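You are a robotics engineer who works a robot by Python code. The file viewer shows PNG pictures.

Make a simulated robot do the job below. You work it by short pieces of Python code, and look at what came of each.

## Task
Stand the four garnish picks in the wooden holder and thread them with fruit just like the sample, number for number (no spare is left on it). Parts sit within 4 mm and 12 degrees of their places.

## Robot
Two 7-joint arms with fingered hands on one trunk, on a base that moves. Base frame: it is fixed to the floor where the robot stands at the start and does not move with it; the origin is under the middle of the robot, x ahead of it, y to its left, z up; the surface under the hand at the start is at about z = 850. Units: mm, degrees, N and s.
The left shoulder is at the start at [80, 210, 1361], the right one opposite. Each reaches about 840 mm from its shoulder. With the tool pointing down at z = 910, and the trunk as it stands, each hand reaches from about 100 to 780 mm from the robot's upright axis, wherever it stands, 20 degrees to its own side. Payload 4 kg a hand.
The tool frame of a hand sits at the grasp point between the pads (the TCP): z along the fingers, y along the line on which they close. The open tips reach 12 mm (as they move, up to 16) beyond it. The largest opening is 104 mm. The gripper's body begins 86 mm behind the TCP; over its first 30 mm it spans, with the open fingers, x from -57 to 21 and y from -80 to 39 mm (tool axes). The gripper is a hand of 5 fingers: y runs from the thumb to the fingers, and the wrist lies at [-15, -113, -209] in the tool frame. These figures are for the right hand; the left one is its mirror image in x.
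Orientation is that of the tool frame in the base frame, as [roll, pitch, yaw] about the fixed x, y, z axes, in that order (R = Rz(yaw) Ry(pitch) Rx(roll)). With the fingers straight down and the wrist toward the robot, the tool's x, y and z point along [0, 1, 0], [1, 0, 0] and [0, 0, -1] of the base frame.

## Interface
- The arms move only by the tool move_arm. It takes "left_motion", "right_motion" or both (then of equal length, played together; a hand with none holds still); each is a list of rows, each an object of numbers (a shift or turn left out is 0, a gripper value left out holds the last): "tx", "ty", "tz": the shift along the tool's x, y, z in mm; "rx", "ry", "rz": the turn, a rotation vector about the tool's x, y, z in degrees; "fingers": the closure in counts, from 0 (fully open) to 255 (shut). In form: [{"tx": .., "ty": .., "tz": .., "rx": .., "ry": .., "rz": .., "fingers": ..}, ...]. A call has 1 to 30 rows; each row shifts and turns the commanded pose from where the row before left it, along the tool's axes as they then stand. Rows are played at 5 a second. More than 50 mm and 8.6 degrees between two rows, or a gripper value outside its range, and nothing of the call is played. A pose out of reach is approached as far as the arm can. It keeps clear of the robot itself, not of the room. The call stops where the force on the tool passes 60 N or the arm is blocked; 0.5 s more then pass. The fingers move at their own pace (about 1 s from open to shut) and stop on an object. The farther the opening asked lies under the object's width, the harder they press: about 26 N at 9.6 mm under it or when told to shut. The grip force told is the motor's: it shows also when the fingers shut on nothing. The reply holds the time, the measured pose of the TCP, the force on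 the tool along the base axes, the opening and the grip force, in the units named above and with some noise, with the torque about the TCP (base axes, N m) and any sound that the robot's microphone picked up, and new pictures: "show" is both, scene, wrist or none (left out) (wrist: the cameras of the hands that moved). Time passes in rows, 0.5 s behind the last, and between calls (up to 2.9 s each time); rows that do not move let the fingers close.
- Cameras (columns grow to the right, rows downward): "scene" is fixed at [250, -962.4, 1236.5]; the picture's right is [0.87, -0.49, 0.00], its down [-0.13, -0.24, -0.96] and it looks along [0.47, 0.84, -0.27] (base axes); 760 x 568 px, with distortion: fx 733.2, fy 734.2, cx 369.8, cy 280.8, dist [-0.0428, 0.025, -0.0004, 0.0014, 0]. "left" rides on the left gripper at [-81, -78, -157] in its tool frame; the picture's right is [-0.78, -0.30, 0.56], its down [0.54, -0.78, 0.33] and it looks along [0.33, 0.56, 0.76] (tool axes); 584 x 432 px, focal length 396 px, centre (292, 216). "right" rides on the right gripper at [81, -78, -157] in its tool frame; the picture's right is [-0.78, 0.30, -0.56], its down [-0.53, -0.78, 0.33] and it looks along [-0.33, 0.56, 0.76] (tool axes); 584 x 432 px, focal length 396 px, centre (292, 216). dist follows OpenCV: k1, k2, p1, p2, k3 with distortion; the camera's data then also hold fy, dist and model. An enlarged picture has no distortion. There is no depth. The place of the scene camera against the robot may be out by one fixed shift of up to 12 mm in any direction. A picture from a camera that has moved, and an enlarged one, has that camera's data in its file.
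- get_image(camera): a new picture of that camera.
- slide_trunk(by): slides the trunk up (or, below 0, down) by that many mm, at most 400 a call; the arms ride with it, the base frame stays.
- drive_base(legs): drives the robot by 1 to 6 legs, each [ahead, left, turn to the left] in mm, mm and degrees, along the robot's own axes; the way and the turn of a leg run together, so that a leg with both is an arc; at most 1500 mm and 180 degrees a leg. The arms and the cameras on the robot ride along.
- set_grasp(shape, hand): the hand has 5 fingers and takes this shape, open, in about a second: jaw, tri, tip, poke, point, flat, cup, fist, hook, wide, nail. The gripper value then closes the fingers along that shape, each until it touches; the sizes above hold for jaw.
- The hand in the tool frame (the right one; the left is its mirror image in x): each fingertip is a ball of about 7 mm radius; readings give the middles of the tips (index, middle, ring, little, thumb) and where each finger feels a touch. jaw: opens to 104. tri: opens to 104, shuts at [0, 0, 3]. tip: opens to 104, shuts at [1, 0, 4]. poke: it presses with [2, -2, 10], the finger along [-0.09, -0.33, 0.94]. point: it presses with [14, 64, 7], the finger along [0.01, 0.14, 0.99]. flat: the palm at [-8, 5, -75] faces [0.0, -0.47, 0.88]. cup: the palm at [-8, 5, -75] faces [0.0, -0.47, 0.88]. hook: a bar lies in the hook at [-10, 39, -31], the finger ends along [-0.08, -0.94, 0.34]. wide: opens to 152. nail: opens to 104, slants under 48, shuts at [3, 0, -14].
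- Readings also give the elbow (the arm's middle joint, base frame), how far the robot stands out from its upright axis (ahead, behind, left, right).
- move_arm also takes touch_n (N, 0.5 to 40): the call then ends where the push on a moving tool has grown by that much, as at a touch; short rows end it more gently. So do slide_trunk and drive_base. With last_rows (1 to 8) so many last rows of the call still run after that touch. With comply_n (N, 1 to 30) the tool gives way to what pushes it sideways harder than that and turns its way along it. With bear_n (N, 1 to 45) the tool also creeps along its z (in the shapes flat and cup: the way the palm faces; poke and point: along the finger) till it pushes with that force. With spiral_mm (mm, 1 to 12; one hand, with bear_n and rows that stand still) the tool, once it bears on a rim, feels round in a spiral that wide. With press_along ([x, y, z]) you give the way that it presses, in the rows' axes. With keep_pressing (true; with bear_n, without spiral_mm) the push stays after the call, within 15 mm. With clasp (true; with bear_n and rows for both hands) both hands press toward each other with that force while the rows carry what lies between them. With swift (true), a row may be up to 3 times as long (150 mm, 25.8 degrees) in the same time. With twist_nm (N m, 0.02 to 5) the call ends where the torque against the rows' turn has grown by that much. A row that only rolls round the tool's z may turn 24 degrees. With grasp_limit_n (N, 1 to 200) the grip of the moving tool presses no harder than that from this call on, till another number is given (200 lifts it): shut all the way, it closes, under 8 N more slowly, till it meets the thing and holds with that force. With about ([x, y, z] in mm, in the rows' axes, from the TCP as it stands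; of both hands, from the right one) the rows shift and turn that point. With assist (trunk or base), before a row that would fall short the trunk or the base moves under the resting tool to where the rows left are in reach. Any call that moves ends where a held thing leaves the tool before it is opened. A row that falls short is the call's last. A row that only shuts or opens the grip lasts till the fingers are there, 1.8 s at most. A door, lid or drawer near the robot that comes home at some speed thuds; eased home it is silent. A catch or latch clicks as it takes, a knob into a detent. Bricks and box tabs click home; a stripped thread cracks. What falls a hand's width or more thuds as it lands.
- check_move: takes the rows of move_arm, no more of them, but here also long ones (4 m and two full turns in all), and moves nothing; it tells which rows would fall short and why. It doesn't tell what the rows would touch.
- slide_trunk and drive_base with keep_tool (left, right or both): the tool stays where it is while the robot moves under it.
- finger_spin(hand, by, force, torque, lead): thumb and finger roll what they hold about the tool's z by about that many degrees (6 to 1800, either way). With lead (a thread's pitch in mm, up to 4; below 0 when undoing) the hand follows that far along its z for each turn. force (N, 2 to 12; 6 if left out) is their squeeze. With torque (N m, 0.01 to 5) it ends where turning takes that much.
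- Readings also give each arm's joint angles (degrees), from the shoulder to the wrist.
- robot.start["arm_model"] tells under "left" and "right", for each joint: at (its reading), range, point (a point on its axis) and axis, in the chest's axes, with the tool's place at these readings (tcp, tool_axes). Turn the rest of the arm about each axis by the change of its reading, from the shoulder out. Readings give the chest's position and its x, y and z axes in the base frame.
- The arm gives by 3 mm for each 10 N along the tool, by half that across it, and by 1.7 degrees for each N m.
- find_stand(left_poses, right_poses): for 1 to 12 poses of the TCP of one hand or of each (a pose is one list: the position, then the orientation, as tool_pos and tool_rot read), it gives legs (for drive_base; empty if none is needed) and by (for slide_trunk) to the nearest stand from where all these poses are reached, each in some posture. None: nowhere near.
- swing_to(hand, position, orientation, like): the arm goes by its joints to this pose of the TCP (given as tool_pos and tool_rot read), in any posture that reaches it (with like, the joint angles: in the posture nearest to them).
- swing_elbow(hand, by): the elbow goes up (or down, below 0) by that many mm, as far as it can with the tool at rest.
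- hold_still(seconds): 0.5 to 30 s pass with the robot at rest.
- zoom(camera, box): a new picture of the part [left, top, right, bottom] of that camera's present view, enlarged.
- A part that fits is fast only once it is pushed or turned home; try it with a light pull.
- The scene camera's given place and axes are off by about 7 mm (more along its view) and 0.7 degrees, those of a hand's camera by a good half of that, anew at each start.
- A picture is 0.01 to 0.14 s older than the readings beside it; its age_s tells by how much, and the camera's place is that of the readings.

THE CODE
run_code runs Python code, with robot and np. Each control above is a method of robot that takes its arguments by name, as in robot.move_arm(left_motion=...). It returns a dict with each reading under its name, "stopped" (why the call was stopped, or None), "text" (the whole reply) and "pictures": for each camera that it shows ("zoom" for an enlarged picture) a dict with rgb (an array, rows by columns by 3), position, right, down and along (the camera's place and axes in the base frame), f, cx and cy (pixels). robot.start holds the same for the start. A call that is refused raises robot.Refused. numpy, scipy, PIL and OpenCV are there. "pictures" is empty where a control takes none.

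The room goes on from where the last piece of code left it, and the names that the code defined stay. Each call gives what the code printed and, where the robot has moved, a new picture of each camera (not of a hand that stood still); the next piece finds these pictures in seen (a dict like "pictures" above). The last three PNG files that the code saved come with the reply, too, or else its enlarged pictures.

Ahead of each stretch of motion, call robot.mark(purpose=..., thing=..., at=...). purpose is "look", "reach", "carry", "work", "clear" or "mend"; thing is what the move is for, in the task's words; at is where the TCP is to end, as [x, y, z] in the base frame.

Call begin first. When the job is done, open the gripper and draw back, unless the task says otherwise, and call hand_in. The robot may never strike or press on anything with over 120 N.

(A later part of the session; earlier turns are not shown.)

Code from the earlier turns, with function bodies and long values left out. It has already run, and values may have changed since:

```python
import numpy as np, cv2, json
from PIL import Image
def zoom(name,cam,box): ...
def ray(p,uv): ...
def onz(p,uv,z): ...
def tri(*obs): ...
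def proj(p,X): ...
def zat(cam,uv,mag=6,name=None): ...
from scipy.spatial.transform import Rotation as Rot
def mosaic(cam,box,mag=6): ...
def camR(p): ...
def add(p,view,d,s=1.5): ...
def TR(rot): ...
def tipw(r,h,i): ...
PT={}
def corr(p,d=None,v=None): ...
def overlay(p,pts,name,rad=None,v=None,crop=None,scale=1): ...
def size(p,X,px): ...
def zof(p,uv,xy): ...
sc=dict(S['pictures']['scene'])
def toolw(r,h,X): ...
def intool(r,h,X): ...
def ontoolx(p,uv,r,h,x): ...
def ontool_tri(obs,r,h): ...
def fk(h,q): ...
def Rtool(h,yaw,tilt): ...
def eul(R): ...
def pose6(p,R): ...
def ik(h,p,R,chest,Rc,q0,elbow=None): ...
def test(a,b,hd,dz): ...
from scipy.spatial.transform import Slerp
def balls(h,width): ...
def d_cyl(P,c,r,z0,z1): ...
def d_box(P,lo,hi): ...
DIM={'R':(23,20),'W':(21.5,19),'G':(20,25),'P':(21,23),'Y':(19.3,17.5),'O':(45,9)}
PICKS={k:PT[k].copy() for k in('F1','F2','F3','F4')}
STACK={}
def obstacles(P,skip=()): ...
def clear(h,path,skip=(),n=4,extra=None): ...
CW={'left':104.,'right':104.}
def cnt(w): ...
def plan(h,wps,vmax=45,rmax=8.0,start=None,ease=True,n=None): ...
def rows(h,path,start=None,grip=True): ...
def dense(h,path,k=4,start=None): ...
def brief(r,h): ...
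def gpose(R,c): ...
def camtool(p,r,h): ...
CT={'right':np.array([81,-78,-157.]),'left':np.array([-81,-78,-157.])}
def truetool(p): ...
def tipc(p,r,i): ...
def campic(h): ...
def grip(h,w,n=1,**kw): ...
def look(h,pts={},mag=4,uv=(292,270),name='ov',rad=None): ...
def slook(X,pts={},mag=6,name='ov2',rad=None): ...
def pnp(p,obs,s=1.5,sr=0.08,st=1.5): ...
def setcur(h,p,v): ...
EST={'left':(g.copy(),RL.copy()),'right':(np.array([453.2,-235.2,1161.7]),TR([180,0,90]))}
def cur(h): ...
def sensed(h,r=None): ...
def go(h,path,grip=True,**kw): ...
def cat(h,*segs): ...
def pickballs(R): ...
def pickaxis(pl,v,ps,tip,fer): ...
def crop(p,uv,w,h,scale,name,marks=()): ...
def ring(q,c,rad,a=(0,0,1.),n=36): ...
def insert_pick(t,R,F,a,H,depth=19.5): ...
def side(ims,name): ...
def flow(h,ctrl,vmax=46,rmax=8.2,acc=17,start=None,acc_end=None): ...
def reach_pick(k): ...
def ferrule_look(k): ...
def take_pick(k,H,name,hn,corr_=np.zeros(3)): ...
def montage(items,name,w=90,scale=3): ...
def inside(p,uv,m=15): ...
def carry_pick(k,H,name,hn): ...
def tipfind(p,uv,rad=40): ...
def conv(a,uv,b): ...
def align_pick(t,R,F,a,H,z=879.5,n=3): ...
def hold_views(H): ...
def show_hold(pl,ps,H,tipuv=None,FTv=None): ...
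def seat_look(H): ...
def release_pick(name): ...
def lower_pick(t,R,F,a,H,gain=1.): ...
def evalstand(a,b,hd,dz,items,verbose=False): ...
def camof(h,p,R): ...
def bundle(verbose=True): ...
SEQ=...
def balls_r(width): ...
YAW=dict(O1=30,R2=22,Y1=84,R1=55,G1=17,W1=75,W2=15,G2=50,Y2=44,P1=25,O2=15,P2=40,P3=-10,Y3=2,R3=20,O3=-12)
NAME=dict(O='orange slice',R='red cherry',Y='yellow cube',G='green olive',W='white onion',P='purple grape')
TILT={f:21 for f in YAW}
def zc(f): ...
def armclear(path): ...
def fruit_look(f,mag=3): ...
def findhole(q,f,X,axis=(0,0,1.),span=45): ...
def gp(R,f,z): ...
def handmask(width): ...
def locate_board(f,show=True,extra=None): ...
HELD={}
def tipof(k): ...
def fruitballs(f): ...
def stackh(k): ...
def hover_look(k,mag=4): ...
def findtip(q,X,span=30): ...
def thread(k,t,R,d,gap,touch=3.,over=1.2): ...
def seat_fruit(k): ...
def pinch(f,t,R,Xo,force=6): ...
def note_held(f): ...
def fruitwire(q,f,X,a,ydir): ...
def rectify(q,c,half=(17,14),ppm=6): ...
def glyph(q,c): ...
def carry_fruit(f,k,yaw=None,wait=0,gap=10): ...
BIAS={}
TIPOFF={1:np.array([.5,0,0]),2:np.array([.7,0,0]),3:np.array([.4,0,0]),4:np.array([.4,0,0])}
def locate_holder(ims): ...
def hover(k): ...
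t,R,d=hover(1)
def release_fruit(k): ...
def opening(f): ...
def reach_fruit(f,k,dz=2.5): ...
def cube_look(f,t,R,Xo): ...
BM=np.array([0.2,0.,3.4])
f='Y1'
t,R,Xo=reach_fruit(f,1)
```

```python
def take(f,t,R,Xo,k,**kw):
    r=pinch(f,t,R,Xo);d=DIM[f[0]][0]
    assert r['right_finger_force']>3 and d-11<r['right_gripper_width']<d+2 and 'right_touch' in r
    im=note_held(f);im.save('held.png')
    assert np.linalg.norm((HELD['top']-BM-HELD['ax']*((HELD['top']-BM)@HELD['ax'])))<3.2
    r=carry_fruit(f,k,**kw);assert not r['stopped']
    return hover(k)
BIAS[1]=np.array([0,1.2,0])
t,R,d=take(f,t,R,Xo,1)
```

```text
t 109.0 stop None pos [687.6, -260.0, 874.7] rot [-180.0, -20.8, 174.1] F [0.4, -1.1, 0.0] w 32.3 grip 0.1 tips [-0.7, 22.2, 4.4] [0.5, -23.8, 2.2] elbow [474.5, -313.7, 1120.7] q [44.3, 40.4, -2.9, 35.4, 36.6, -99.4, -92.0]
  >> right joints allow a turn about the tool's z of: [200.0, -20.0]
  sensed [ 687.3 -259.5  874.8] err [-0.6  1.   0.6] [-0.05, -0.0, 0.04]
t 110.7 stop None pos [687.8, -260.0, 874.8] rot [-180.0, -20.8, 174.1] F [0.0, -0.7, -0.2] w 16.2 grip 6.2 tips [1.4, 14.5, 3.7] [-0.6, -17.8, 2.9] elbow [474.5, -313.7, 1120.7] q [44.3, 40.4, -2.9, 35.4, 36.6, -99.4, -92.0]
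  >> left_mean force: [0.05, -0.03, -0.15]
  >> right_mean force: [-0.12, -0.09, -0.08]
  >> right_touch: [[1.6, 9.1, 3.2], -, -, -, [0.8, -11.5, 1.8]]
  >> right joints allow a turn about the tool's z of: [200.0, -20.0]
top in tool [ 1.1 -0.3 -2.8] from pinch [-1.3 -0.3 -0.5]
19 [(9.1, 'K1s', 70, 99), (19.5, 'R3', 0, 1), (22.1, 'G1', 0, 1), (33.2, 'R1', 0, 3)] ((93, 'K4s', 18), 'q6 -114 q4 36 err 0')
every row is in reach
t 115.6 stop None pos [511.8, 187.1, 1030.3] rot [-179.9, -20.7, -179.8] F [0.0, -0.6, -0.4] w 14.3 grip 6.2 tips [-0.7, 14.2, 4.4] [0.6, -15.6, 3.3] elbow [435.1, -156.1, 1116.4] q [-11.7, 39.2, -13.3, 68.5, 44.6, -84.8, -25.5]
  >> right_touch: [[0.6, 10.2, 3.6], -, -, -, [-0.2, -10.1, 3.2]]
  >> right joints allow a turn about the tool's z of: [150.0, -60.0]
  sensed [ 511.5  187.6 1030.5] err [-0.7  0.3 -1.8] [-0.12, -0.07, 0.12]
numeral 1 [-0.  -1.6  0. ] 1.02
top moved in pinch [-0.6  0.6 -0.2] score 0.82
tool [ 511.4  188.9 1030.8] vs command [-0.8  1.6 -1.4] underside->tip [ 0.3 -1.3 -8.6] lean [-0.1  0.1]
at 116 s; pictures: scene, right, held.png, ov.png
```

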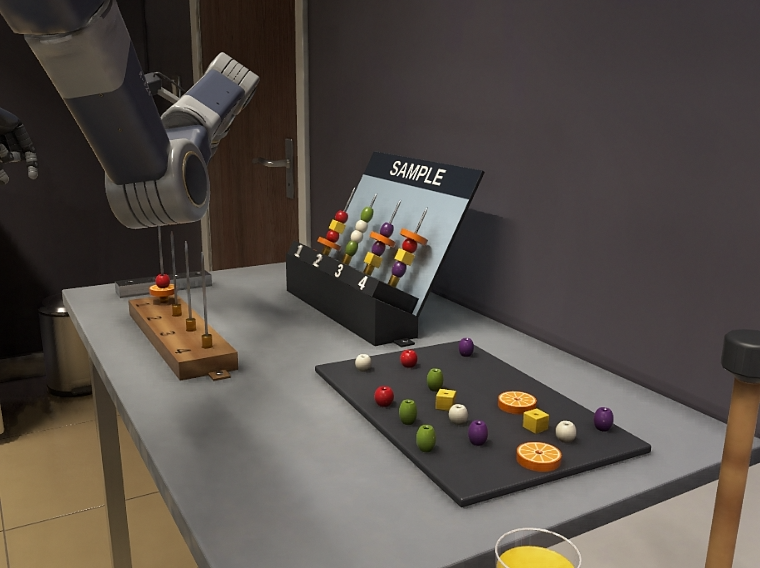

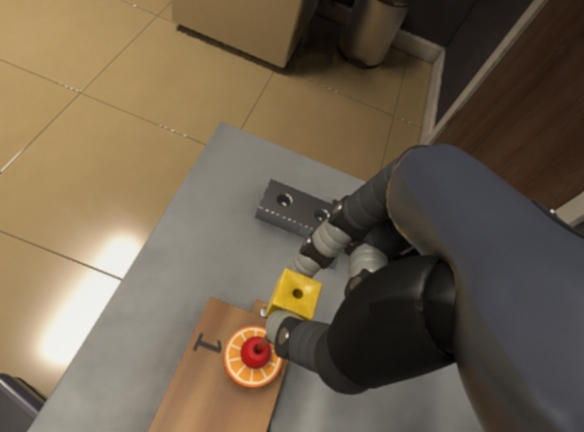

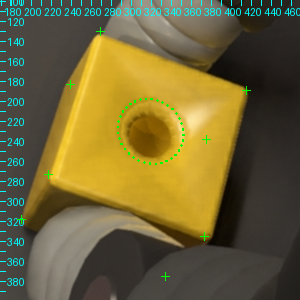

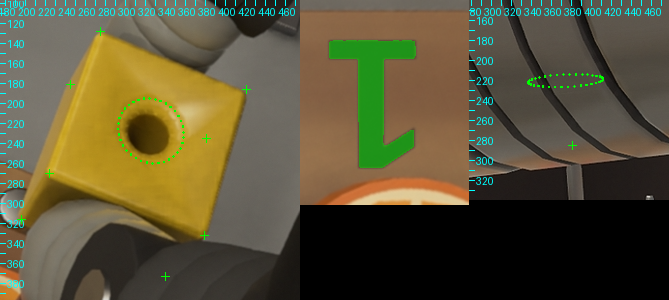

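```python
def place(k,t,R,d):
    f=HELD['f'];hh=DIM[f[0]][1];assert np.linalg.norm(d[:2])<6 and 5<-d[2]<16
    r=thread(k,t,R,d[:2],-d[2],over=.8);B=PICKS['K%d'%k]+[0,0,stackh(k)]
    ts,Rs=sensed('right');e=ts+Rs@HELD['top']-[0,0,hh]-B;print('underside - seat',e)
    ps=zat('scene',proj(corr(sc),B+[0,0,15]),6)[0];qs=corr(ps);rr={'O':22,'Y':9.6}.get(f[0],5.7)
    side([crop(ps,proj(qs,B+[0,0,12]),240,260,1,None,[ring(qs,B,rr),ring(qs,B+[0,0,hh],rr)]),Image.fromarray(zat('right',(310,270),2.4)[0]['rgb']).resize((351,260))],'seat')
    assert -2.5<e[2]<2.8 and np.linalg.norm(e[:2])<5 and r['right_finger_force']>3 and np.linalg.norm(r['right_force'][:2])<5
    release_fruit(k)
def fetch(f,kfrom,**kw):
    t,R,Xo=reach_fruit(f,kfrom);assert np.linalg.norm((Xo-PT[f])[:2])<1.2 and np.linalg.norm((Xo-t-R@BM)[:2])<4.5
    return take(f,t,R,Xo,dict(SEQ)[f],**kw)
def brief(r,h):
    print('t',r['clock'],'STOP '+r['stopped'][:90] if r['stopped'] else '','pos',r[h+'_tool_pos'],'F',r[h+'_force'],'w',r[h+'_gripper_width'],'grip',r[h+'_finger_force'],'E',r[h+'_elbow'],'q6',r[h+'_joint angles'][5],[l for l in r['text'].split('\n') if 'touch' in l or 'sound' in l or 'heard' in l or 'short' in l or 'microphone' in l])
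place(1,t,R,d)
t,R,d=fetch('R1',1)
```

```text
t 121.2  pos [512.7, 186.5, 933.3] F [-0.4, 0.0, 0.7] w 15.3 grip 6.0 E [418.0, -169.6, 1104.1] q6 -72.6 ['right_touch: [[-0.2, 9.5, 4.4], -, -, -, [-0.1, -10.1, 2.8]]']
  sensed [512.8 186.8 934.2] err [ 1.1 -0.9 -0.3] [-0.01, 0.04, -0.02]
underside - seat [ 1.3 -1.1 -1.1]
t 123.1  pos [514.1, 187.9, 937.7] F [-0.3, -0.1, -0.3] w 29.7 grip 0.0 E [418.0, -169.6, 1104.1] q6 -73.0 []
  sensed [513.  187.8 938.1] err [1.2 0.1 0.2] [0.06, -0.02, -0.05]
17 [(13.2, 'K1s', 0, 0), (13.9, 'R2', 0, 0), (26.5, 'P1', 64, 4), (30.3, 'O1', 0, 1)] [(3.8, 'Y1', 0, 0), (5.0, 'R1', 59, 1)] ((56, 'K4s', 0), 'q6 -94 q4 44 err 0')
every row is in reach
t 127.6  pos [740.0, -204.7, 876.8] F [0.4, -0.3, -0.3] w 31.4 grip 0.1 E [452.8, -284.7, 1102.4] q6 -83.6 []
  sensed [ 740.3 -204.7  876.8] err [ 0.4 -1.9  0.1] [-0.22, -0.09, -0.04]
pnp [-1.31, -0.26, -0.48, -0.01, 0.03, 0.0] res [-0.2, 0.2, 0.0, -0.0]
tool [ 739.2 -204.9  876.4] sensed-tool [1.  0.2 0.4] fruit [ 738.8 -202.   879.9] [0. 0. 0.] ['R1', 'W1']
offset [ 0.7  2.1 -2.2] in tool [0.6 2.1 0.2]
t 128.2  pos [741.3, -205.2, 875.0] F [0.1, 0.6, 0.7] w 31.4 grip 0.1 E [455.2, -285.8, 1104.5] q6 -83.2 []
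  sensed [ 740.6 -204.   875.3] err [ 0.7 -1.2  1.1] [-0.07, 0.12, 0.05]
t 129.7  pos [741.3, -205.2, 875.0] F [0.0, -0.1, -0.6] w 14.4 grip 5.8 E [455.2, -285.8, 1104.5] q6 -83.2 ['right_touch: [[0.7, 8.0, 5.2], -, -, -, [-1.4, -12.2, 3.7]]']
top in tool [ 3.5 -2.1 -4.2] from pinch [ 0.4 -2.1  0.2]
18 [(8.5, 'K1s', 66, 99), (35.7, 'P1', 0, 4), (39.3, 'W1', 0, 99), (41.8, 'G1', 0, 1)] ((94, 'K4s', 17), 'q6 -104 q4 45 err 0')
every row is in reach
t 134.5  pos [515.1, 191.0, 1034.8] F [-0.2, -0.2, 0.3] w 14.3 grip 6.1 E [437.6, -156.4, 1118.7] q6 -84.8 ['right_touch: [[0.8, 8.0, 5.3], -, -, -, [-0.6, -12.6, 4.5]]']
  sensed [ 514.2  191.  1035.3] err [0.2 1.7 2.7] [0.18, 0.28, -0.02]
numeral 1 [ 0.5 -2.   0. ] 1.03
top moved in pinch [-0.2  0.1 -0.1] score 0.73
tool [ 513.8  192.6 1035.7] vs command [-0.2  3.4  3.1] underside->tip [  0.3  -2.6 -13.1] lean [ 0.3 -0.2]
at 134 s; pictures: scene, right, seat.png, held.png, ov.png
```

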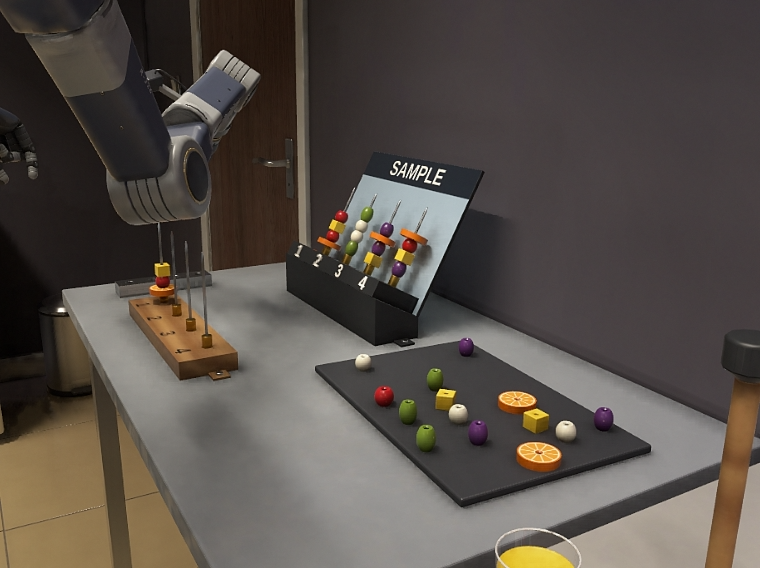

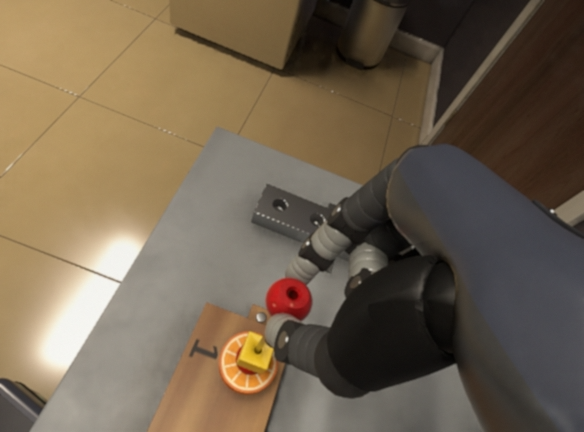

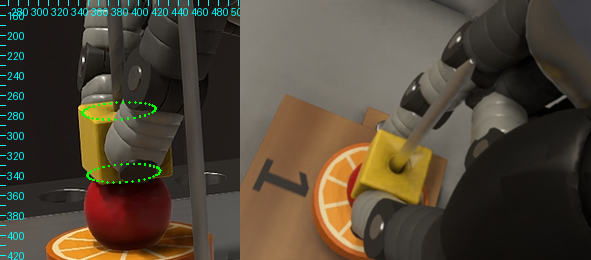

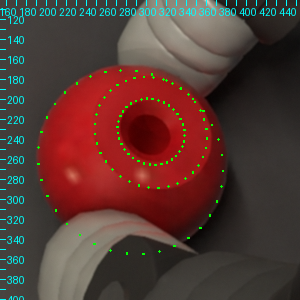

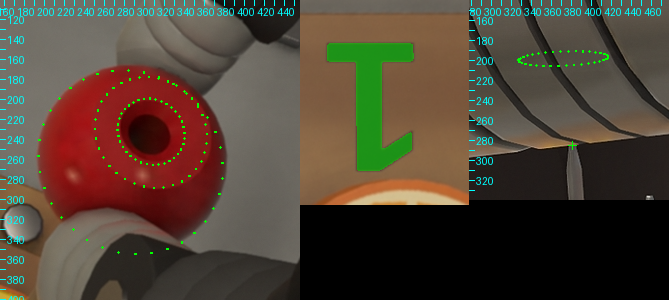

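```python
place(1,t,R,d)
BIAS[2]=np.array([0,2.,0]);BIAS[3]=np.array([0,1.5,0])
t,R,d=fetch('G1',1)
```

```text
t 139.6 STOP stopped in row 23 (right hand): the force on the tool changed by as much as was asked; the pos [516.0, 187.0, 954.8] F [-0.1, 0.0, 1.4] w 11.3 grip 6.6 E [425.3, -163.5, 1110.8] q6 -75.1 ['right_touch: [[0.6, 9.3, 6.3], -, -, -, [-0.5, -11.5, 3.9]]']
  sensed [515.4 187.6 955.7] err [ 1.4 -2.3  3.4] [-0.07, -0.04, -0.11]
underside - seat [ 1.6 -2.7  2.6]
t 141.4  pos [516.5, 186.0, 956.9] F [0.7, 0.0, -0.6] w 34.1 grip 0.1 E [425.3, -163.5, 1110.8] q6 -75.5 []
  sensed [515.6 186.6 957. ] err [ 0.2 -1.1 -2.2] [0.01, 0.04, -0.09]
18 [(14.9, 'K1s', 0, 0), (17.0, 'Y1', 0, 0), (17.1, 'Y2', 68, 1), (33.0, 'R2', 0, 0)] [(5.0, 'G1', 62, 1), (5.6, 'R1', 0, 0)] ((66, 'K4s', 0), 'q6 -83 q4 57 err 0')
every row is in reach
t 145.9  pos [729.3, -282.2, 879.2] F [-0.7, -0.3, -0.3] w 31.7 grip 0.1 E [376.0, -273.2, 1068.9] q6 -72.4 []
  sensed [ 729.4 -281.8  879.8] err [2.8 1.7 1.4] [-0.29, -0.14, 0.41]
pnp [-0.27, -0.38, -0.7, -0.05, 0.05, 0.08] res [-3.1, 1.9, -0.9, 0.1, 0.6, 1.3, 6.7, -4.6]
tool [ 729.2 -281.8  879.7] sensed-tool [ 0.2 -0.   0.1] fruit [ 726.8 -282.4  885. ] [ 0.6 -0.2  0. ] ['G1', 'W1', 'P1', 'Y2']
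offset [-2.1 -1.9 -3.8] in tool [-1.1 -2.5 -0.4]
t 146.5  pos [727.1, -283.6, 876.2] F [1.0, 0.0, -0.1] w 31.7 grip 0.1 E [371.1, -272.1, 1072.6] q6 -72.1 []
  sensed [ 726.9 -283.4  876.1] err [-0.3  0.3  0.2] [0.09, 0.03, -0.09]
t 148.2  pos [727.3, -283.4, 876.4] F [0.8, 0.4, 0.5] w 15.6 grip 5.9 E [371.1, -272.1, 1072.6] q6 -72.1 ['right_touch: [[-0.1, 9.2, 4.3], -, -, -, [1.9, -10.1, 3.8]]']
top in tool [ 3.3 -0.6 -8.2] from pinch [-1.2 -0.6 -0.4]
18 [(10.0, 'K2s', 66, 99), (24.2, 'Y2', 0, 1), (42.6, 'R3', 0, 1), (46.0, 'O2', 0, 4)] ((103, 'K4s', 17), 'q6 -101 q4 70 err 0')
every row is in reach
t 152.8  pos [515.5, 106.3, 1035.9] F [0.1, -0.2, 0.0] w 15.1 grip 6.3 E [414.8, -197.6, 1090.0] q6 -94.9 ['right_touch: [[0.1, 9.3, 4.1], -, -, -, [0.6, -9.9, 3.9]]']
  sensed [ 514.9  107.4 1036.3] err [ 2.7 -1.4  2.5] [0.06, -0.26, -0.08]
numeral 1 [ 1.1 -2.1  0. ] 1.0
numeral 2 [ 0.2 -2.2  0. ] 1.08
top moved in pinch [-0.1  0.4 -0. ] score 0.87
tool [ 514.3  109.2 1036.8] vs command [2.1 0.4 2.9] underside->tip [ -1.5   1.2 -12.9] lean [-0.2 -0.1]
at 153 s; pictures: scene, right, seat.png, held.png, ov.png
```

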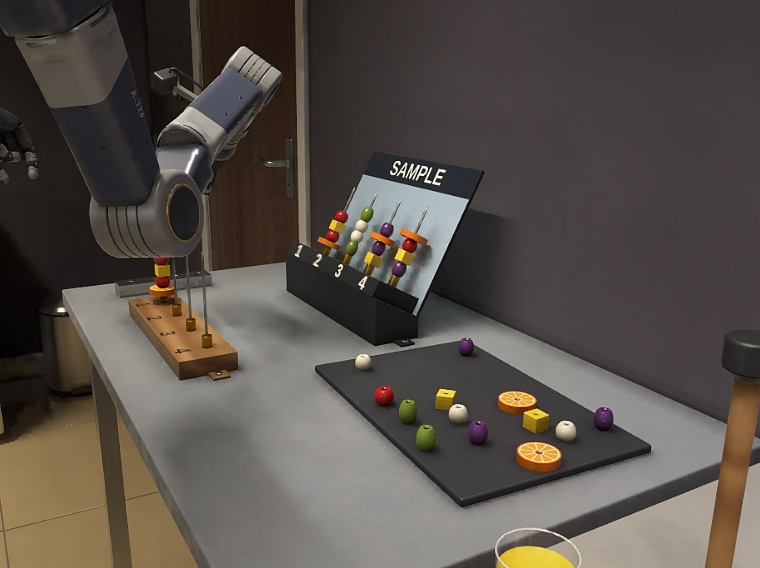

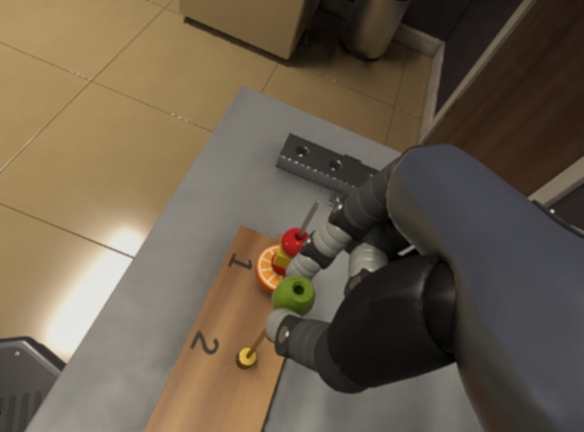

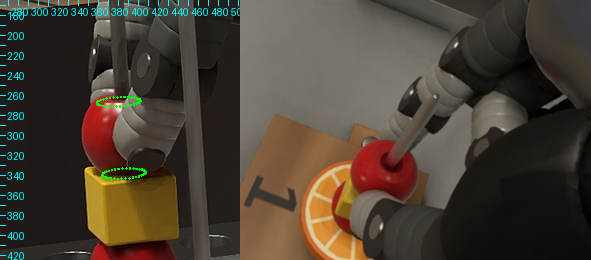

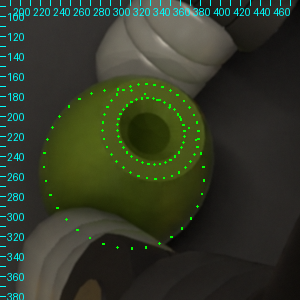

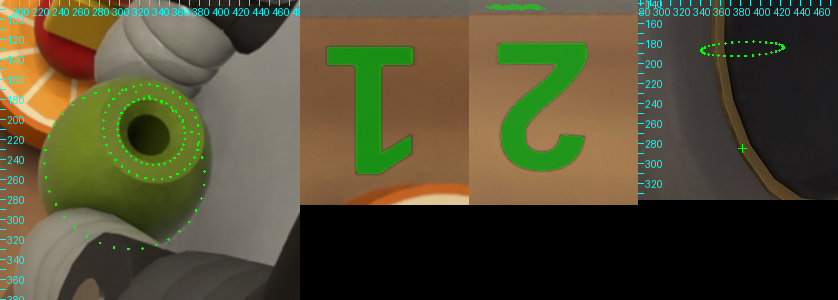

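```python
def glyph(q,c):
    im,X,Y,ok=rectify(q,c);g=cv2.GaussianBlur(im[...,0].astype(np.float32),(0,0),1.);bg=np.percentile(g,70);lo=np.percentile(g,4)
    m=(g<(bg+lo)/2).astype(np.uint8);n,lab,st,_=cv2.connectedComponentsWithStats(m)
    keep=[i for i in range(1,n) if st[i,4]>150 and st[i,0]>0 and st[i,1]>0 and st[i,0]+st[i,2]<m.shape[1] and st[i,1]+st[i,3]<m.shape[0]]
    if not keep: return None,im,0
    m=lab==max(keep,key=lambda i:st[i,4]);out=im.copy();out[m]=(out[m]*.5+[0,120,0]).astype(np.uint8)
    return np.array([X[m].mean(),Y[m].mean(),c[2]]),out[::2,::2],m.sum()/36
def hover(k):
    f=HELD['f'];hh=DIM[f[0]][1];ims=[];t,R=locate_holder(ims)
    p=zat('right',(290,290),3 if f[0]=='O' else 4)[0];tt,RR=truetool(p)
    X_=tt+RR@HELD['top'];n_=RR@HELD['ax'];q=corr(p);uv,s_=findhole(q,f,X_,n_,span=30);o,d=ray(q,uv);Xh=o+d*((X_-o)@n_)/(d@n_);top=RR.T@(Xh-tt)
    print('top moved in pinch',top-HELD['top'],'score %.2f'%s_);HELD['top']=top;n=R@HELD['ax']
    ims.insert(0,crop(p,uv+[0,20],300,300,1,None,[ring(q,Xh,4,n_)]+fruitwire(q,f,Xh,n_,RR[:,1])))
    B=t+R@top-n*hh;T=tipof(k)+TIPOFF[k];print('tool',t,'vs command',t-cur('right')[0],'underside->tip',T-B,'lean',np.degrees(n[:2]))
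    p=zat('right',(255,345),5)[0];tt,RR=truetool(p);v=np.r_[0,0,0,np.degrees(Rot.from_matrix(R@RR.T).as_rotvec())];v[:3]=t+R@CT['right']-p['position'];q=corr(p,v=v)
    K=PICKS['K%d'%k]+TIPOFF[k];line=lambda s:np.array([proj(q,K+[s,0,z]) for z in np.linspace(stackh(k),116,16)])
    ims.append(crop(p,proj(q,K+[0,0,stackh(k)])+[20,-60],260,300,1,None,[ring(q,K+[0,0,stackh(k)],7 if stackh(k)==0 else 4),line(2.2),line(-2.2)]))
    side(ims,'ov');return t,R,T-B
t,R,d=hover(2)
```

```text
numeral 1 [ 1.1 -2.1  0. ] 1.0
numeral 2 [ 0.9 -2.   0. ] 1.03
top moved in pinch [0. 0. 0.] score 0.88
tool [ 514.   109.1 1036.8] vs command [1.7 0.2 3. ] underside->tip [ -1.2   1.4 -13. ] lean [-0.2 -0.1]
at 153 s; pictures: ov.png
```

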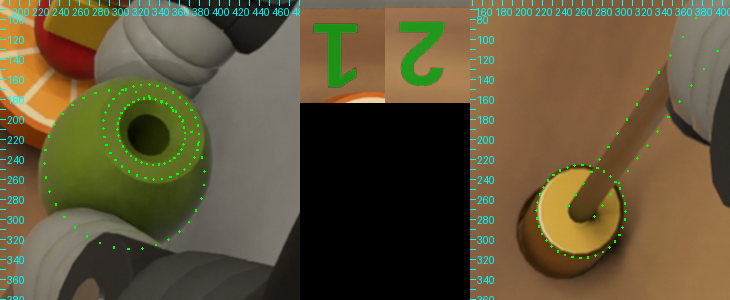

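```python
place(2,t,R,d)
BIAS[2]=np.array([.8,2.,1.5])
t,R,d=fetch('W1',2)
```

```text
t 159.9 STOP stopped in row 30 (right hand): the force on the tool changed by as much as was asked; the pos [513.5, 110.7, 909.3] F [0.7, -0.4, 0.9] w 14.6 grip 6.4 E [384.8, -214.7, 1075.7] q6 -77.7 ['right_touch: [[0.0, 8.9, 4.5], -, -, -, [1.0, -9.7, 4.2]]']
  sensed [512.7 111.3 909.2] err [-0.1  0.8  2.2] [-0.08, 0.01, 0.01]
underside - seat [0.5 0.8 1.4]
t 161.8  pos [512.1, 109.6, 909.4] F [-0.2, 0.1, -1.1] w 31.2 grip 0.1 E [384.8, -214.7, 1075.7] q6 -77.9 []
  sensed [511.9 110.9 910.4] err [-0.7 -0.4 -2.4] [0.02, 0.0, -0.03]
14 [(13.1, 'K2s', 0, 1), (18.5, 'K2f', 0, 1), (24.3, 'R1', 0, 0), (25.2, 'Y1', 0, 0)] [(5.0, 'W1', 48, 1), (5.3, 'G1', 0, 1)] ((41, 'K4s', 0), 'q6 -102 q4 48 err 0')
every row is in reach
t 165.7  pos [678.6, -184.1, 874.9] F [0.4, 0.2, 0.1] w 31.5 grip 0.1 E [434.3, -279.7, 1093.0] q6 -94.7 []
  sensed [ 678.6 -184.3  875.4] err [-2.   0.5 -1.3] [0.2, 0.07, -0.23]
pnp [-1.16, -0.41, -0.42, -0.01, 0.02, 0.01] res [-0.2, 0.1]
tool [ 677.5 -185.   875.4] sensed-tool [ 1.1  0.7 -0. ] fruit [ 679.3 -184.5  878.9] [0. 0. 0.] ['W1']
offset [ 3.2  0.1 -1.2] in tool [-2.8  1.  -1.1]
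t 166.2  pos [682.3, -183.8, 873.8] F [0.1, 1.0, 0.1] w 31.5 grip 0.1 E [442.9, -280.8, 1095.5] q6 -94.2 []
  sensed [ 682.1 -183.5  873.9] err [ 1.4  1.3 -0.3] [-0.1, 0.06, 0.08]
t 167.9  pos [682.2, -183.9, 873.8] F [0.2, 0.2, 0.7] w 16.8 grip 5.9 E [442.9, -280.8, 1095.5] q6 -94.2 ['right_touch: [[-0.1, 9.3, 3.9], -, -, -, [1.2, -11.0, 4.3]]']
top in tool [ 3.6 -0.9 -3.8] from pinch [ 0.5 -1.   0.2]
15 [(7.3, 'K2s', 54, 99), (45.9, 'K3s', 33, 99), (51.2, 'sample', 10, 4), (54.7, 'K1s', 54, 0)] ((101, 'K4s', 14), 'q6 -109 q4 50 err 0')
every row is in reach
t 172.0  pos [512.3, 107.0, 1028.7] F [0.1, -0.3, -0.7] w 15.1 grip 5.8 E [406.4, -195.9, 1089.0] q6 -94.4 ['right_touch: [[-0.4, 8.6, 5.5], -, -, -, [1.4, -10.7, 3.4]]']
  sensed [ 512.3  107.5 1029.7] err [-1.  -1.7 -0.7] [-0.01, 0.07, 0.22]
numeral 1 [ 0.7 -2.2  0. ] 1.0
numeral 2 [ 0.6 -2.3  0. ] 1.03
top moved in pinch [-0.   0.6 -0. ] score 0.84
tool [ 511.8  109.6 1030.3] vs command [-1.5  0.4 -0.1] underside->tip [ 3.   1.1 -8.4] lean [ 0.1 -0.1]
at 172 s; pictures: scene, right, seat.png, held.png, ov.png
```

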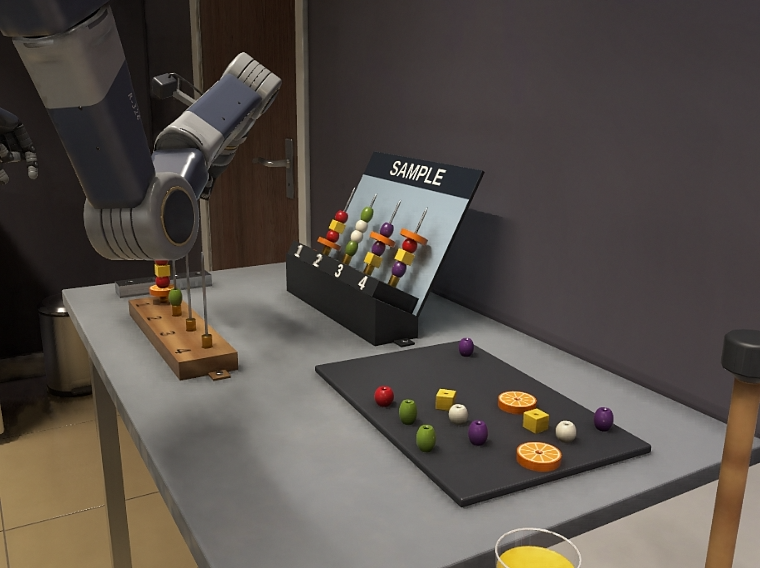

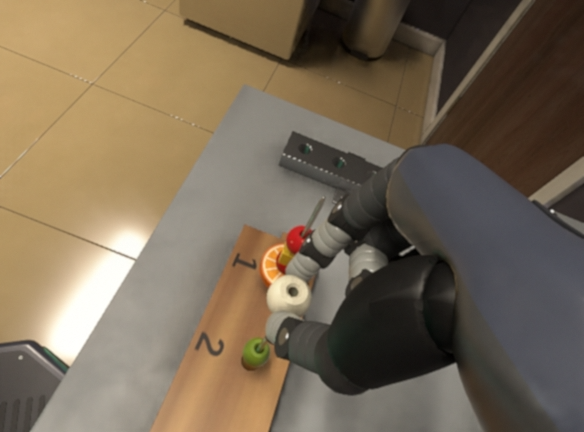

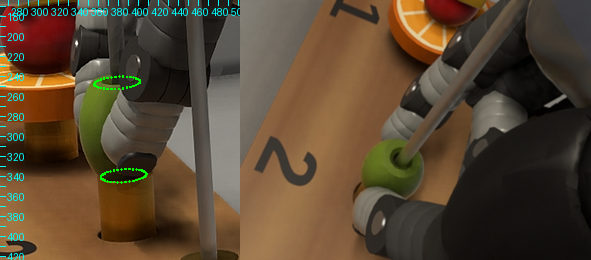

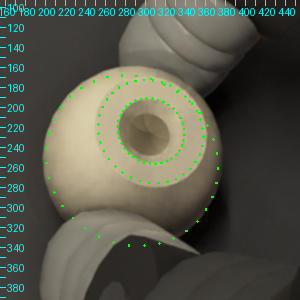

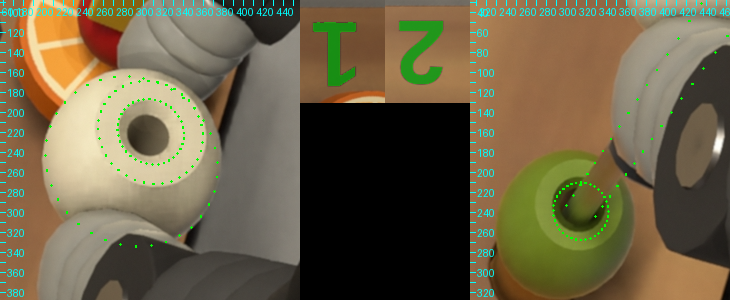

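```python
TIPOFF[2]=np.array([.1,.5,0])
place(2,t,R,d+[-.6,.5,0])
BIAS[2]=np.array([.3,1.5,1.])
t,R,d=fetch('W2',2)
```

```text
t 178.2 STOP stopped in row 27 (right hand): the force on the tool changed by as much as was asked; the pos [519.0, 109.8, 930.6] F [-0.4, -0.8, 1.2] w 15.9 grip 6.3 E [391.7, -211.5, 1083.3] q6 -81.3 ['right_touch: [[-0.1, 9.0, 4.0], -, -, -, [0.6, -10.7, 3.7]]']
  sensed [518.  110.2 930.6] err [ 3.8 -0.9  0.5] [-0.12, -0.03, -0.01]
underside - seat [ 3.9 -0.5 -0.3]
t 180.3  pos [518.1, 108.8, 933.5] F [-0.5, -0.7, -0.4] w 33.8 grip 0.1 E [389.2, -212.2, 1079.6] q6 -81.7 []
  sensed [517.4 109.  933.6] err [-0.5 -1.2 -0.4] [-0.02, -0.01, 0.01]
18 [(13.7, 'P2', 68, 3), (15.5, 'K2s', 0, 0), (15.6, 'Y2', 68, 0), (16.1, 'G1', 0, 0)] [(5.0, 'W2', 64, 1), (7.0, 'W1', 0, 0)] ((55, 'K4s', 0), 'q6 -88 q4 66 err 0')
every row is in reach
t 184.9  pos [695.6, -371.3, 876.2] F [-0.2, 0.1, -0.1] w 33.8 grip 0.1 E [383.1, -288.1, 1072.9] q6 -80.8 []
  sensed [ 694.9 -371.   876.5] err [-3.6 -0.  -0.2] [0.23, -0.21, 0.02]
pnp [-0.01, 0.58, -1.29, -0.02, 0.0, 0.02] res [0.6, -2.0, 0.6, 0.5, -1.1, -0.1, -0.2, 1.6]
tool [ 694.2 -370.1  875.6] sensed-tool [ 0.7 -0.9  1. ] fruit [ 697.8 -369.7  878.9] [-0.4 -0.1  0. ] ['W2', 'R3', 'G2', 'Y2']
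offset [ 3.9 -1.  -1.4] in tool [-1.9  3.5 -0.7]
t 185.7  pos [699.7, -373.0, 875.4] F [0.7, 0.7, -0.6] w 33.8 grip 0.0 E [385.8, -285.8, 1075.4] q6 -80.4 []
  sensed [ 699.9 -372.7  875.7] err [ 1.7 -1.6  1.5] [-0.12, 0.01, 0.02]
t 187.2  pos [699.8, -372.9, 875.5] F [0.3, -0.4, 0.7] w 16.4 grip 5.4 E [385.8, -285.8, 1075.4] q6 -80.4 ['right_touch: [[-0.1, 9.8, 4.9], -, -, -, [-0.7, -8.1, 4.9]]']
top in tool [ 3.5  0.9 -2.8] from pinch [0.8 0.9 0.3]
20 [(7.7, 'K2s', 74, 99), (17.2, 'Y2', 0, 99), (24.1, 'P2', 0, 1), (28.5, 'G2', 0, 1)] ((102, 'K4s', 19), 'q6 -104 q4 67 err 0')
every row is in reach
t 191.7  pos [516.7, 109.8, 1032.8] F [0.9, -0.2, -0.2] w 15.0 grip 6.3 E [409.6, -195.9, 1090.1] q6 -94.7 ['right_touch: [[0.4, 10.9, 5.2], -, -, -, [-0.2, -9.2, 4.4]]']
  sensed [ 515.9  109.7 1032. ] err [1.8 1.9 0.2] [-0.05, 0.4, -0.38]
numeral 1 [ 0.1 -2.   0. ] 1.0
numeral 2 [-0.1 -2.1  0. ] 1.03
top moved in pinch [-1.   0.5 -0.4] score 0.84
tool [ 515.9  111.6 1032.5] vs command [1.8 3.7 0.7] underside->tip [-2.4 -2.2 -9.7] lean [ 0.4 -0. ]
at 192 s; pictures: scene, right, seat.png, held.png, ov.png
```

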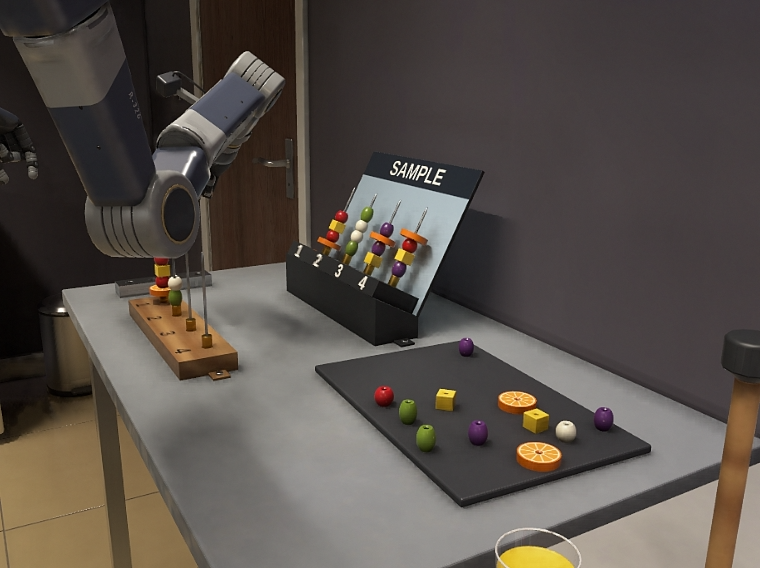

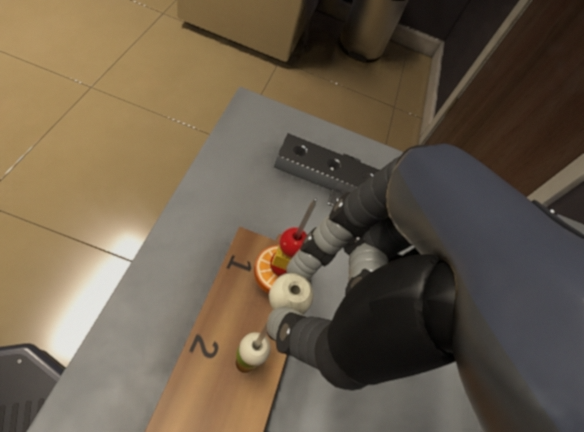

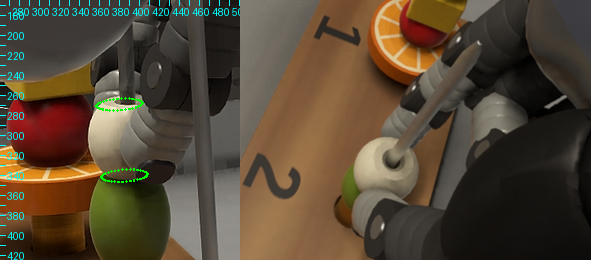

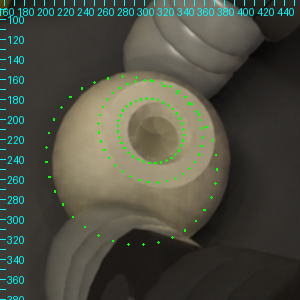

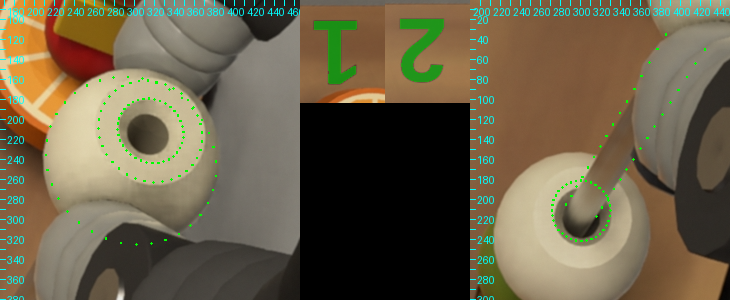

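```python
G=np.array([.7,.7,1])
place(2,t,R,d*G)
t,R,d=fetch('G2',2)
```

```text
t 197.2 STOP stopped in row 24 (right hand): the force on the tool changed by as much as was asked; the pos [516.1, 106.4, 951.3] F [-0.2, 0.8, 2.4] w 15.0 grip 5.4 E [386.7, -209.4, 1079.5] q6 -84.3 ['right_touch: [[0.1, 11.0, 5.5], -, -, -, [-0.1, -9.3, 4.0]]']
  sensed [515.3 107.1 951.1] err [ 1.1 -2.9  1.1] [-0.05, 0.0, -0.0]
underside - seat [ 2.1 -1.8  0.3]
t 199.7  pos [514.7, 106.7, 953.1] F [0.4, -0.5, 0.0] w 31.7 grip 0.2 E [389.0, -211.0, 1078.9] q6 -84.8 []
  sensed [514.8 107.  953.4] err [-0.5 -0.1 -1.2] [-0.03, 0.0, 0.03]
17 [(12.2, 'K2s', 0, 0), (14.8, 'W1', 0, 0), (17.1, 'Y2', 64, 3), (19.1, 'G3', 64, 1)] [(3.6, 'W2', 0, 0), (4.9, 'G2', 58, 1)] ((66, 'K4s', 0), 'q6 -104 q4 59 err 0')
every row is in reach
t 203.9  pos [651.9, -344.1, 880.6] F [0.6, 0.1, 0.9] w 32.0 grip 0.0 E [409.5, -301.2, 1081.3] q6 -100.0 []
  sensed [ 651.9 -343.7  880.4] err [ 1.8 -0.2  2. ] [0.02, -0.35, 0.22]
pnp [-0.53, 0.59, -0.27, 0.01, 0.0, -0.03] res [-0.8, -0.5, 0.3, 0.4, 0.5, 0.1]
tool [ 651.4 -342.8  880. ] sensed-tool [ 0.5 -1.   0.4] fruit [ 649.1 -342.7  885. ] [ 0.1 -0.1  0. ] ['G2', 'R3', 'P1']
offset [-1.2 -0.9 -4.1] in tool [ 0.4 -1.5  0.1]
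t 204.4  pos [652.6, -343.9, 877.0] F [-0.3, 1.1, 0.2] w 32.0 grip 0.1 E [406.5, -307.0, 1082.7] q6 -99.5 []
  sensed [ 652.4 -343.7  876.8] err [ 2.2 -0.   0.9] [-0.13, -0.08, 0.1]
t 206.1  pos [650.0, -344.8, 876.9] F [0.3, -0.1, -0.2] w 14.6 grip 6.2 E [406.5, -307.0, 1082.7] q6 -99.5 ['right_touch: [[0.2, 8.1, 2.4], -, -, -, [0.4, -11.7, 3.7]]']
top in tool [ 4.2 -1.3 -7.7] from pinch [-0.1 -1.4 -0.1]
19 [(9.0, 'K2s', 70, 99), (24.7, 'R3', 0, 0), (27.4, 'G3', 0, 1), (29.2, 'Y2', 0, 0)] ((102, 'K4s', 18), 'q6 -112 q4 60 err 0')
every row is in reach
t 211.0  pos [515.7, 108.8, 1032.5] F [-0.2, 0.0, -0.7] w 13.3 grip 6.2 E [412.1, -198.1, 1089.7] q6 -93.8 ['right_touch: [[0.2, 8.5, 4.0], -, -, -, [1.3, -9.5, 4.8]]']
  sensed [ 514.4  109.5 1032.7] err [ 1.3 -0.6 -0.4] [-0.11, 0.3, -0.05]
numeral 1 [ 0.2 -2.   0. ] 1.0
numeral 2 [ 0.4 -2.   0. ] 1.02
top moved in pinch [-0.2  0.3 -0.1] score 0.87
tool [ 514.   111.2 1033.2] vs command [1.  1.  0.1] underside->tip [-0.8  0.7 -9.1] lean [0.3 0.1]
at 211 s; pictures: scene, seat.png, held.png, ov.png
```

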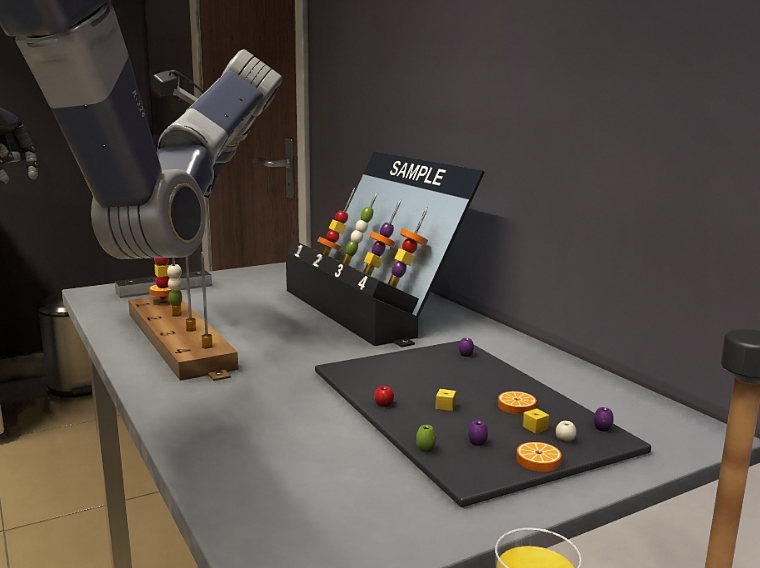

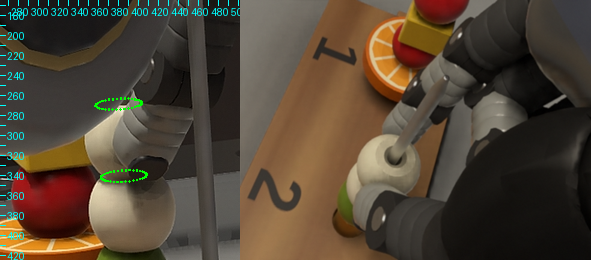

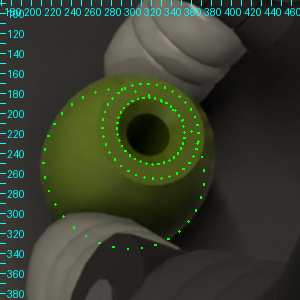

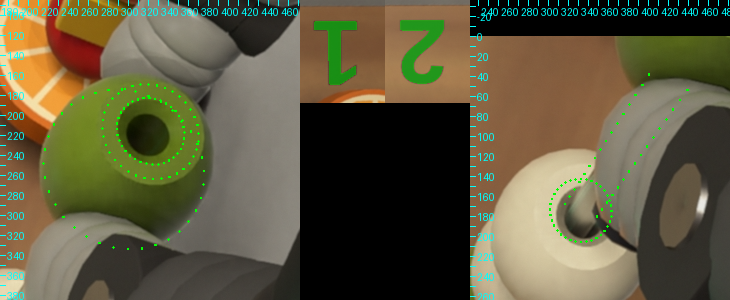

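```python
place(2,t,R,d*G)
BIAS[3]=np.array([.8,1.5,1.])
f='Y2';t,R,Xo=reach_fruit(f,2);cube_look(f,t,R,Xo)
```

```text
t 215.6  pos [512.6, 109.3, 971.0] F [0.3, -0.9, 0.4] w 13.4 grip 6.0 E [397.4, -213.0, 1084.7] q6 -85.9 ['right_touch: [[-0.3, 7.7, 3.8], -, -, -, [0.3, -10.2, 5.5]]']
  sensed [512.8 110.1 970.9] err [-0.7 -1.5  0.6] [-0.04, -0.07, 0.09]
underside - seat [-0.2 -1.2 -0.2]
t 217.5  pos [514.2, 109.2, 974.3] F [0.0, -0.2, -0.3] w 31.0 grip 0.0 E [395.4, -209.3, 1082.7] q6 -86.4 []
  sensed [513.2 109.4 974.9] err [-0.3 -2.2  1.1] [-0.06, -0.03, 0.09]
17 [(13.8, 'K2s', 0, 1), (16.5, 'W2', 0, 1), (26.0, 'O2', 64, 4), (33.8, 'W1', 0, 1)] [(2.5, 'Y2', 64, 1), (6.0, 'G2', 0, 1)] ((77, 'K4s', 0), 'q6 -97 q4 48 err 0')
every row is in reach
t 221.9  pos [710.4, -330.8, 875.3] F [-0.1, -0.2, 0.3] w 31.6 grip 0.1 E [433.7, -316.4, 1093.4] q6 -89.7 []
  sensed [ 709.6 -330.5  875. ] err [-0.3  0.8 -1.7] [0.07, -0.17, -0.21]
pnp [-0.09, -0.85, -0.22, -0.01, -0.01, -0.01] res [-0.3, 0.4, 0.3, 0.0, 0.1, -0.3]
tool [ 708.7 -331.1  874.4] sensed-tool [0.9 0.6 0.5] fruit [ 709.  -330.3  877.6] [0.1 0.  0. ] ['Y2', 'R3', 'P1']
offset [ 1.3 -0.2 -0.2] in tool [-1.   0.8 -0.4]
at 222 s; pictures: scene, right, seat.png, ov.png, ov2.png
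```

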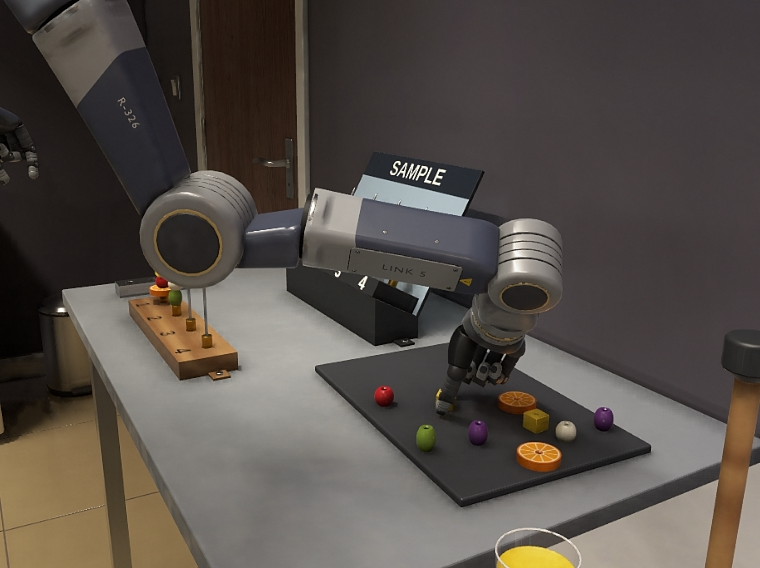

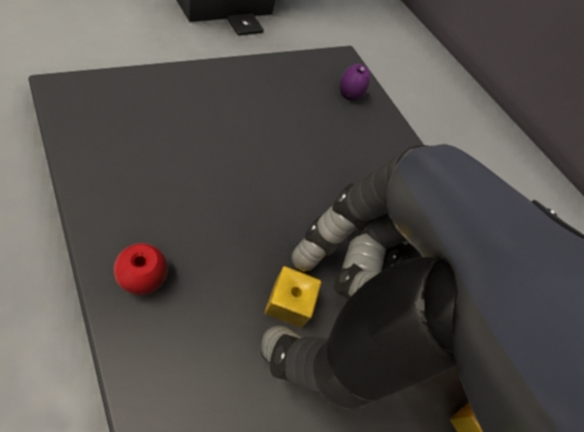

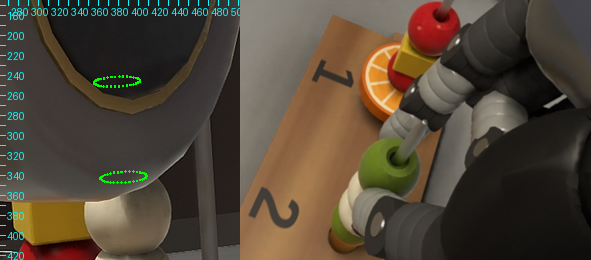

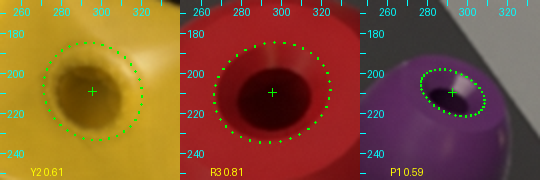

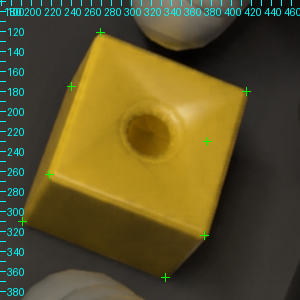

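```python
t,R,d=take(f,t,R,Xo,3)
```

```text
t 222.7  pos [710.9, -331.7, 874.6] F [0.2, -0.2, 0.3] w 31.6 grip 0.0 E [435.9, -317.2, 1096.8] q6 -89.6 []
  sensed [ 710.8 -331.5  874.7] err [ 0.8 -0.2  0.5] [-0.09, 0.1, 0.12]
t 224.4  pos [710.9, -331.6, 874.7] F [0.0, -0.8, 1.0] w 16.2 grip 6.3 E [435.9, -317.2, 1096.8] q6 -89.6 ['right_touch: [[0.9, 9.2, 3.9], -, -, -, [0.3, -10.8, 2.8]]']
top in tool [ 2.4 -0.6 -2.4] from pinch [ 0.  -0.6  0. ]
17 [(8.1, 'K3s', 62, 99), (39.0, 'O2', 0, 3), (48.9, 'K4s', 43, 1), (51.1, 'Y3', 0, 4)] ((127, 'K4s', 16), 'q6 -111 q4 50 err 0')
every row is in reach
t 228.7  pos [511.3, 32.2, 1033.0] F [0.0, 0.1, 0.4] w 15.8 grip 6.0 E [381.2, -233.0, 1075.7] q6 -103.3 ['right_touch: [[1.6, 8.8, 3.9], -, -, -, [0.1, -10.3, 3.3]]']
  sensed [ 511.2   32.3 1032.9] err [-1.5  0.9  1.8] [-0.08, 0.24, -0.0]
numeral 1 [ 0.7 -2.3  0. ] 1.0
numeral 2 [ 0.7 -2.1  0. ] 1.01
numeral 3 [ 0.8 -1.8  0. ] 1.02
top moved in pinch [-0.3  0.1 -0.1] score 0.87
tool [ 510.7   34.  1033.7] vs command [-2.   2.6  2.6] underside->tip [  3.   -1.2 -11.6] lean [0.3 0. ]
at 229 s; pictures: scene, right, held.png, ov.png
```

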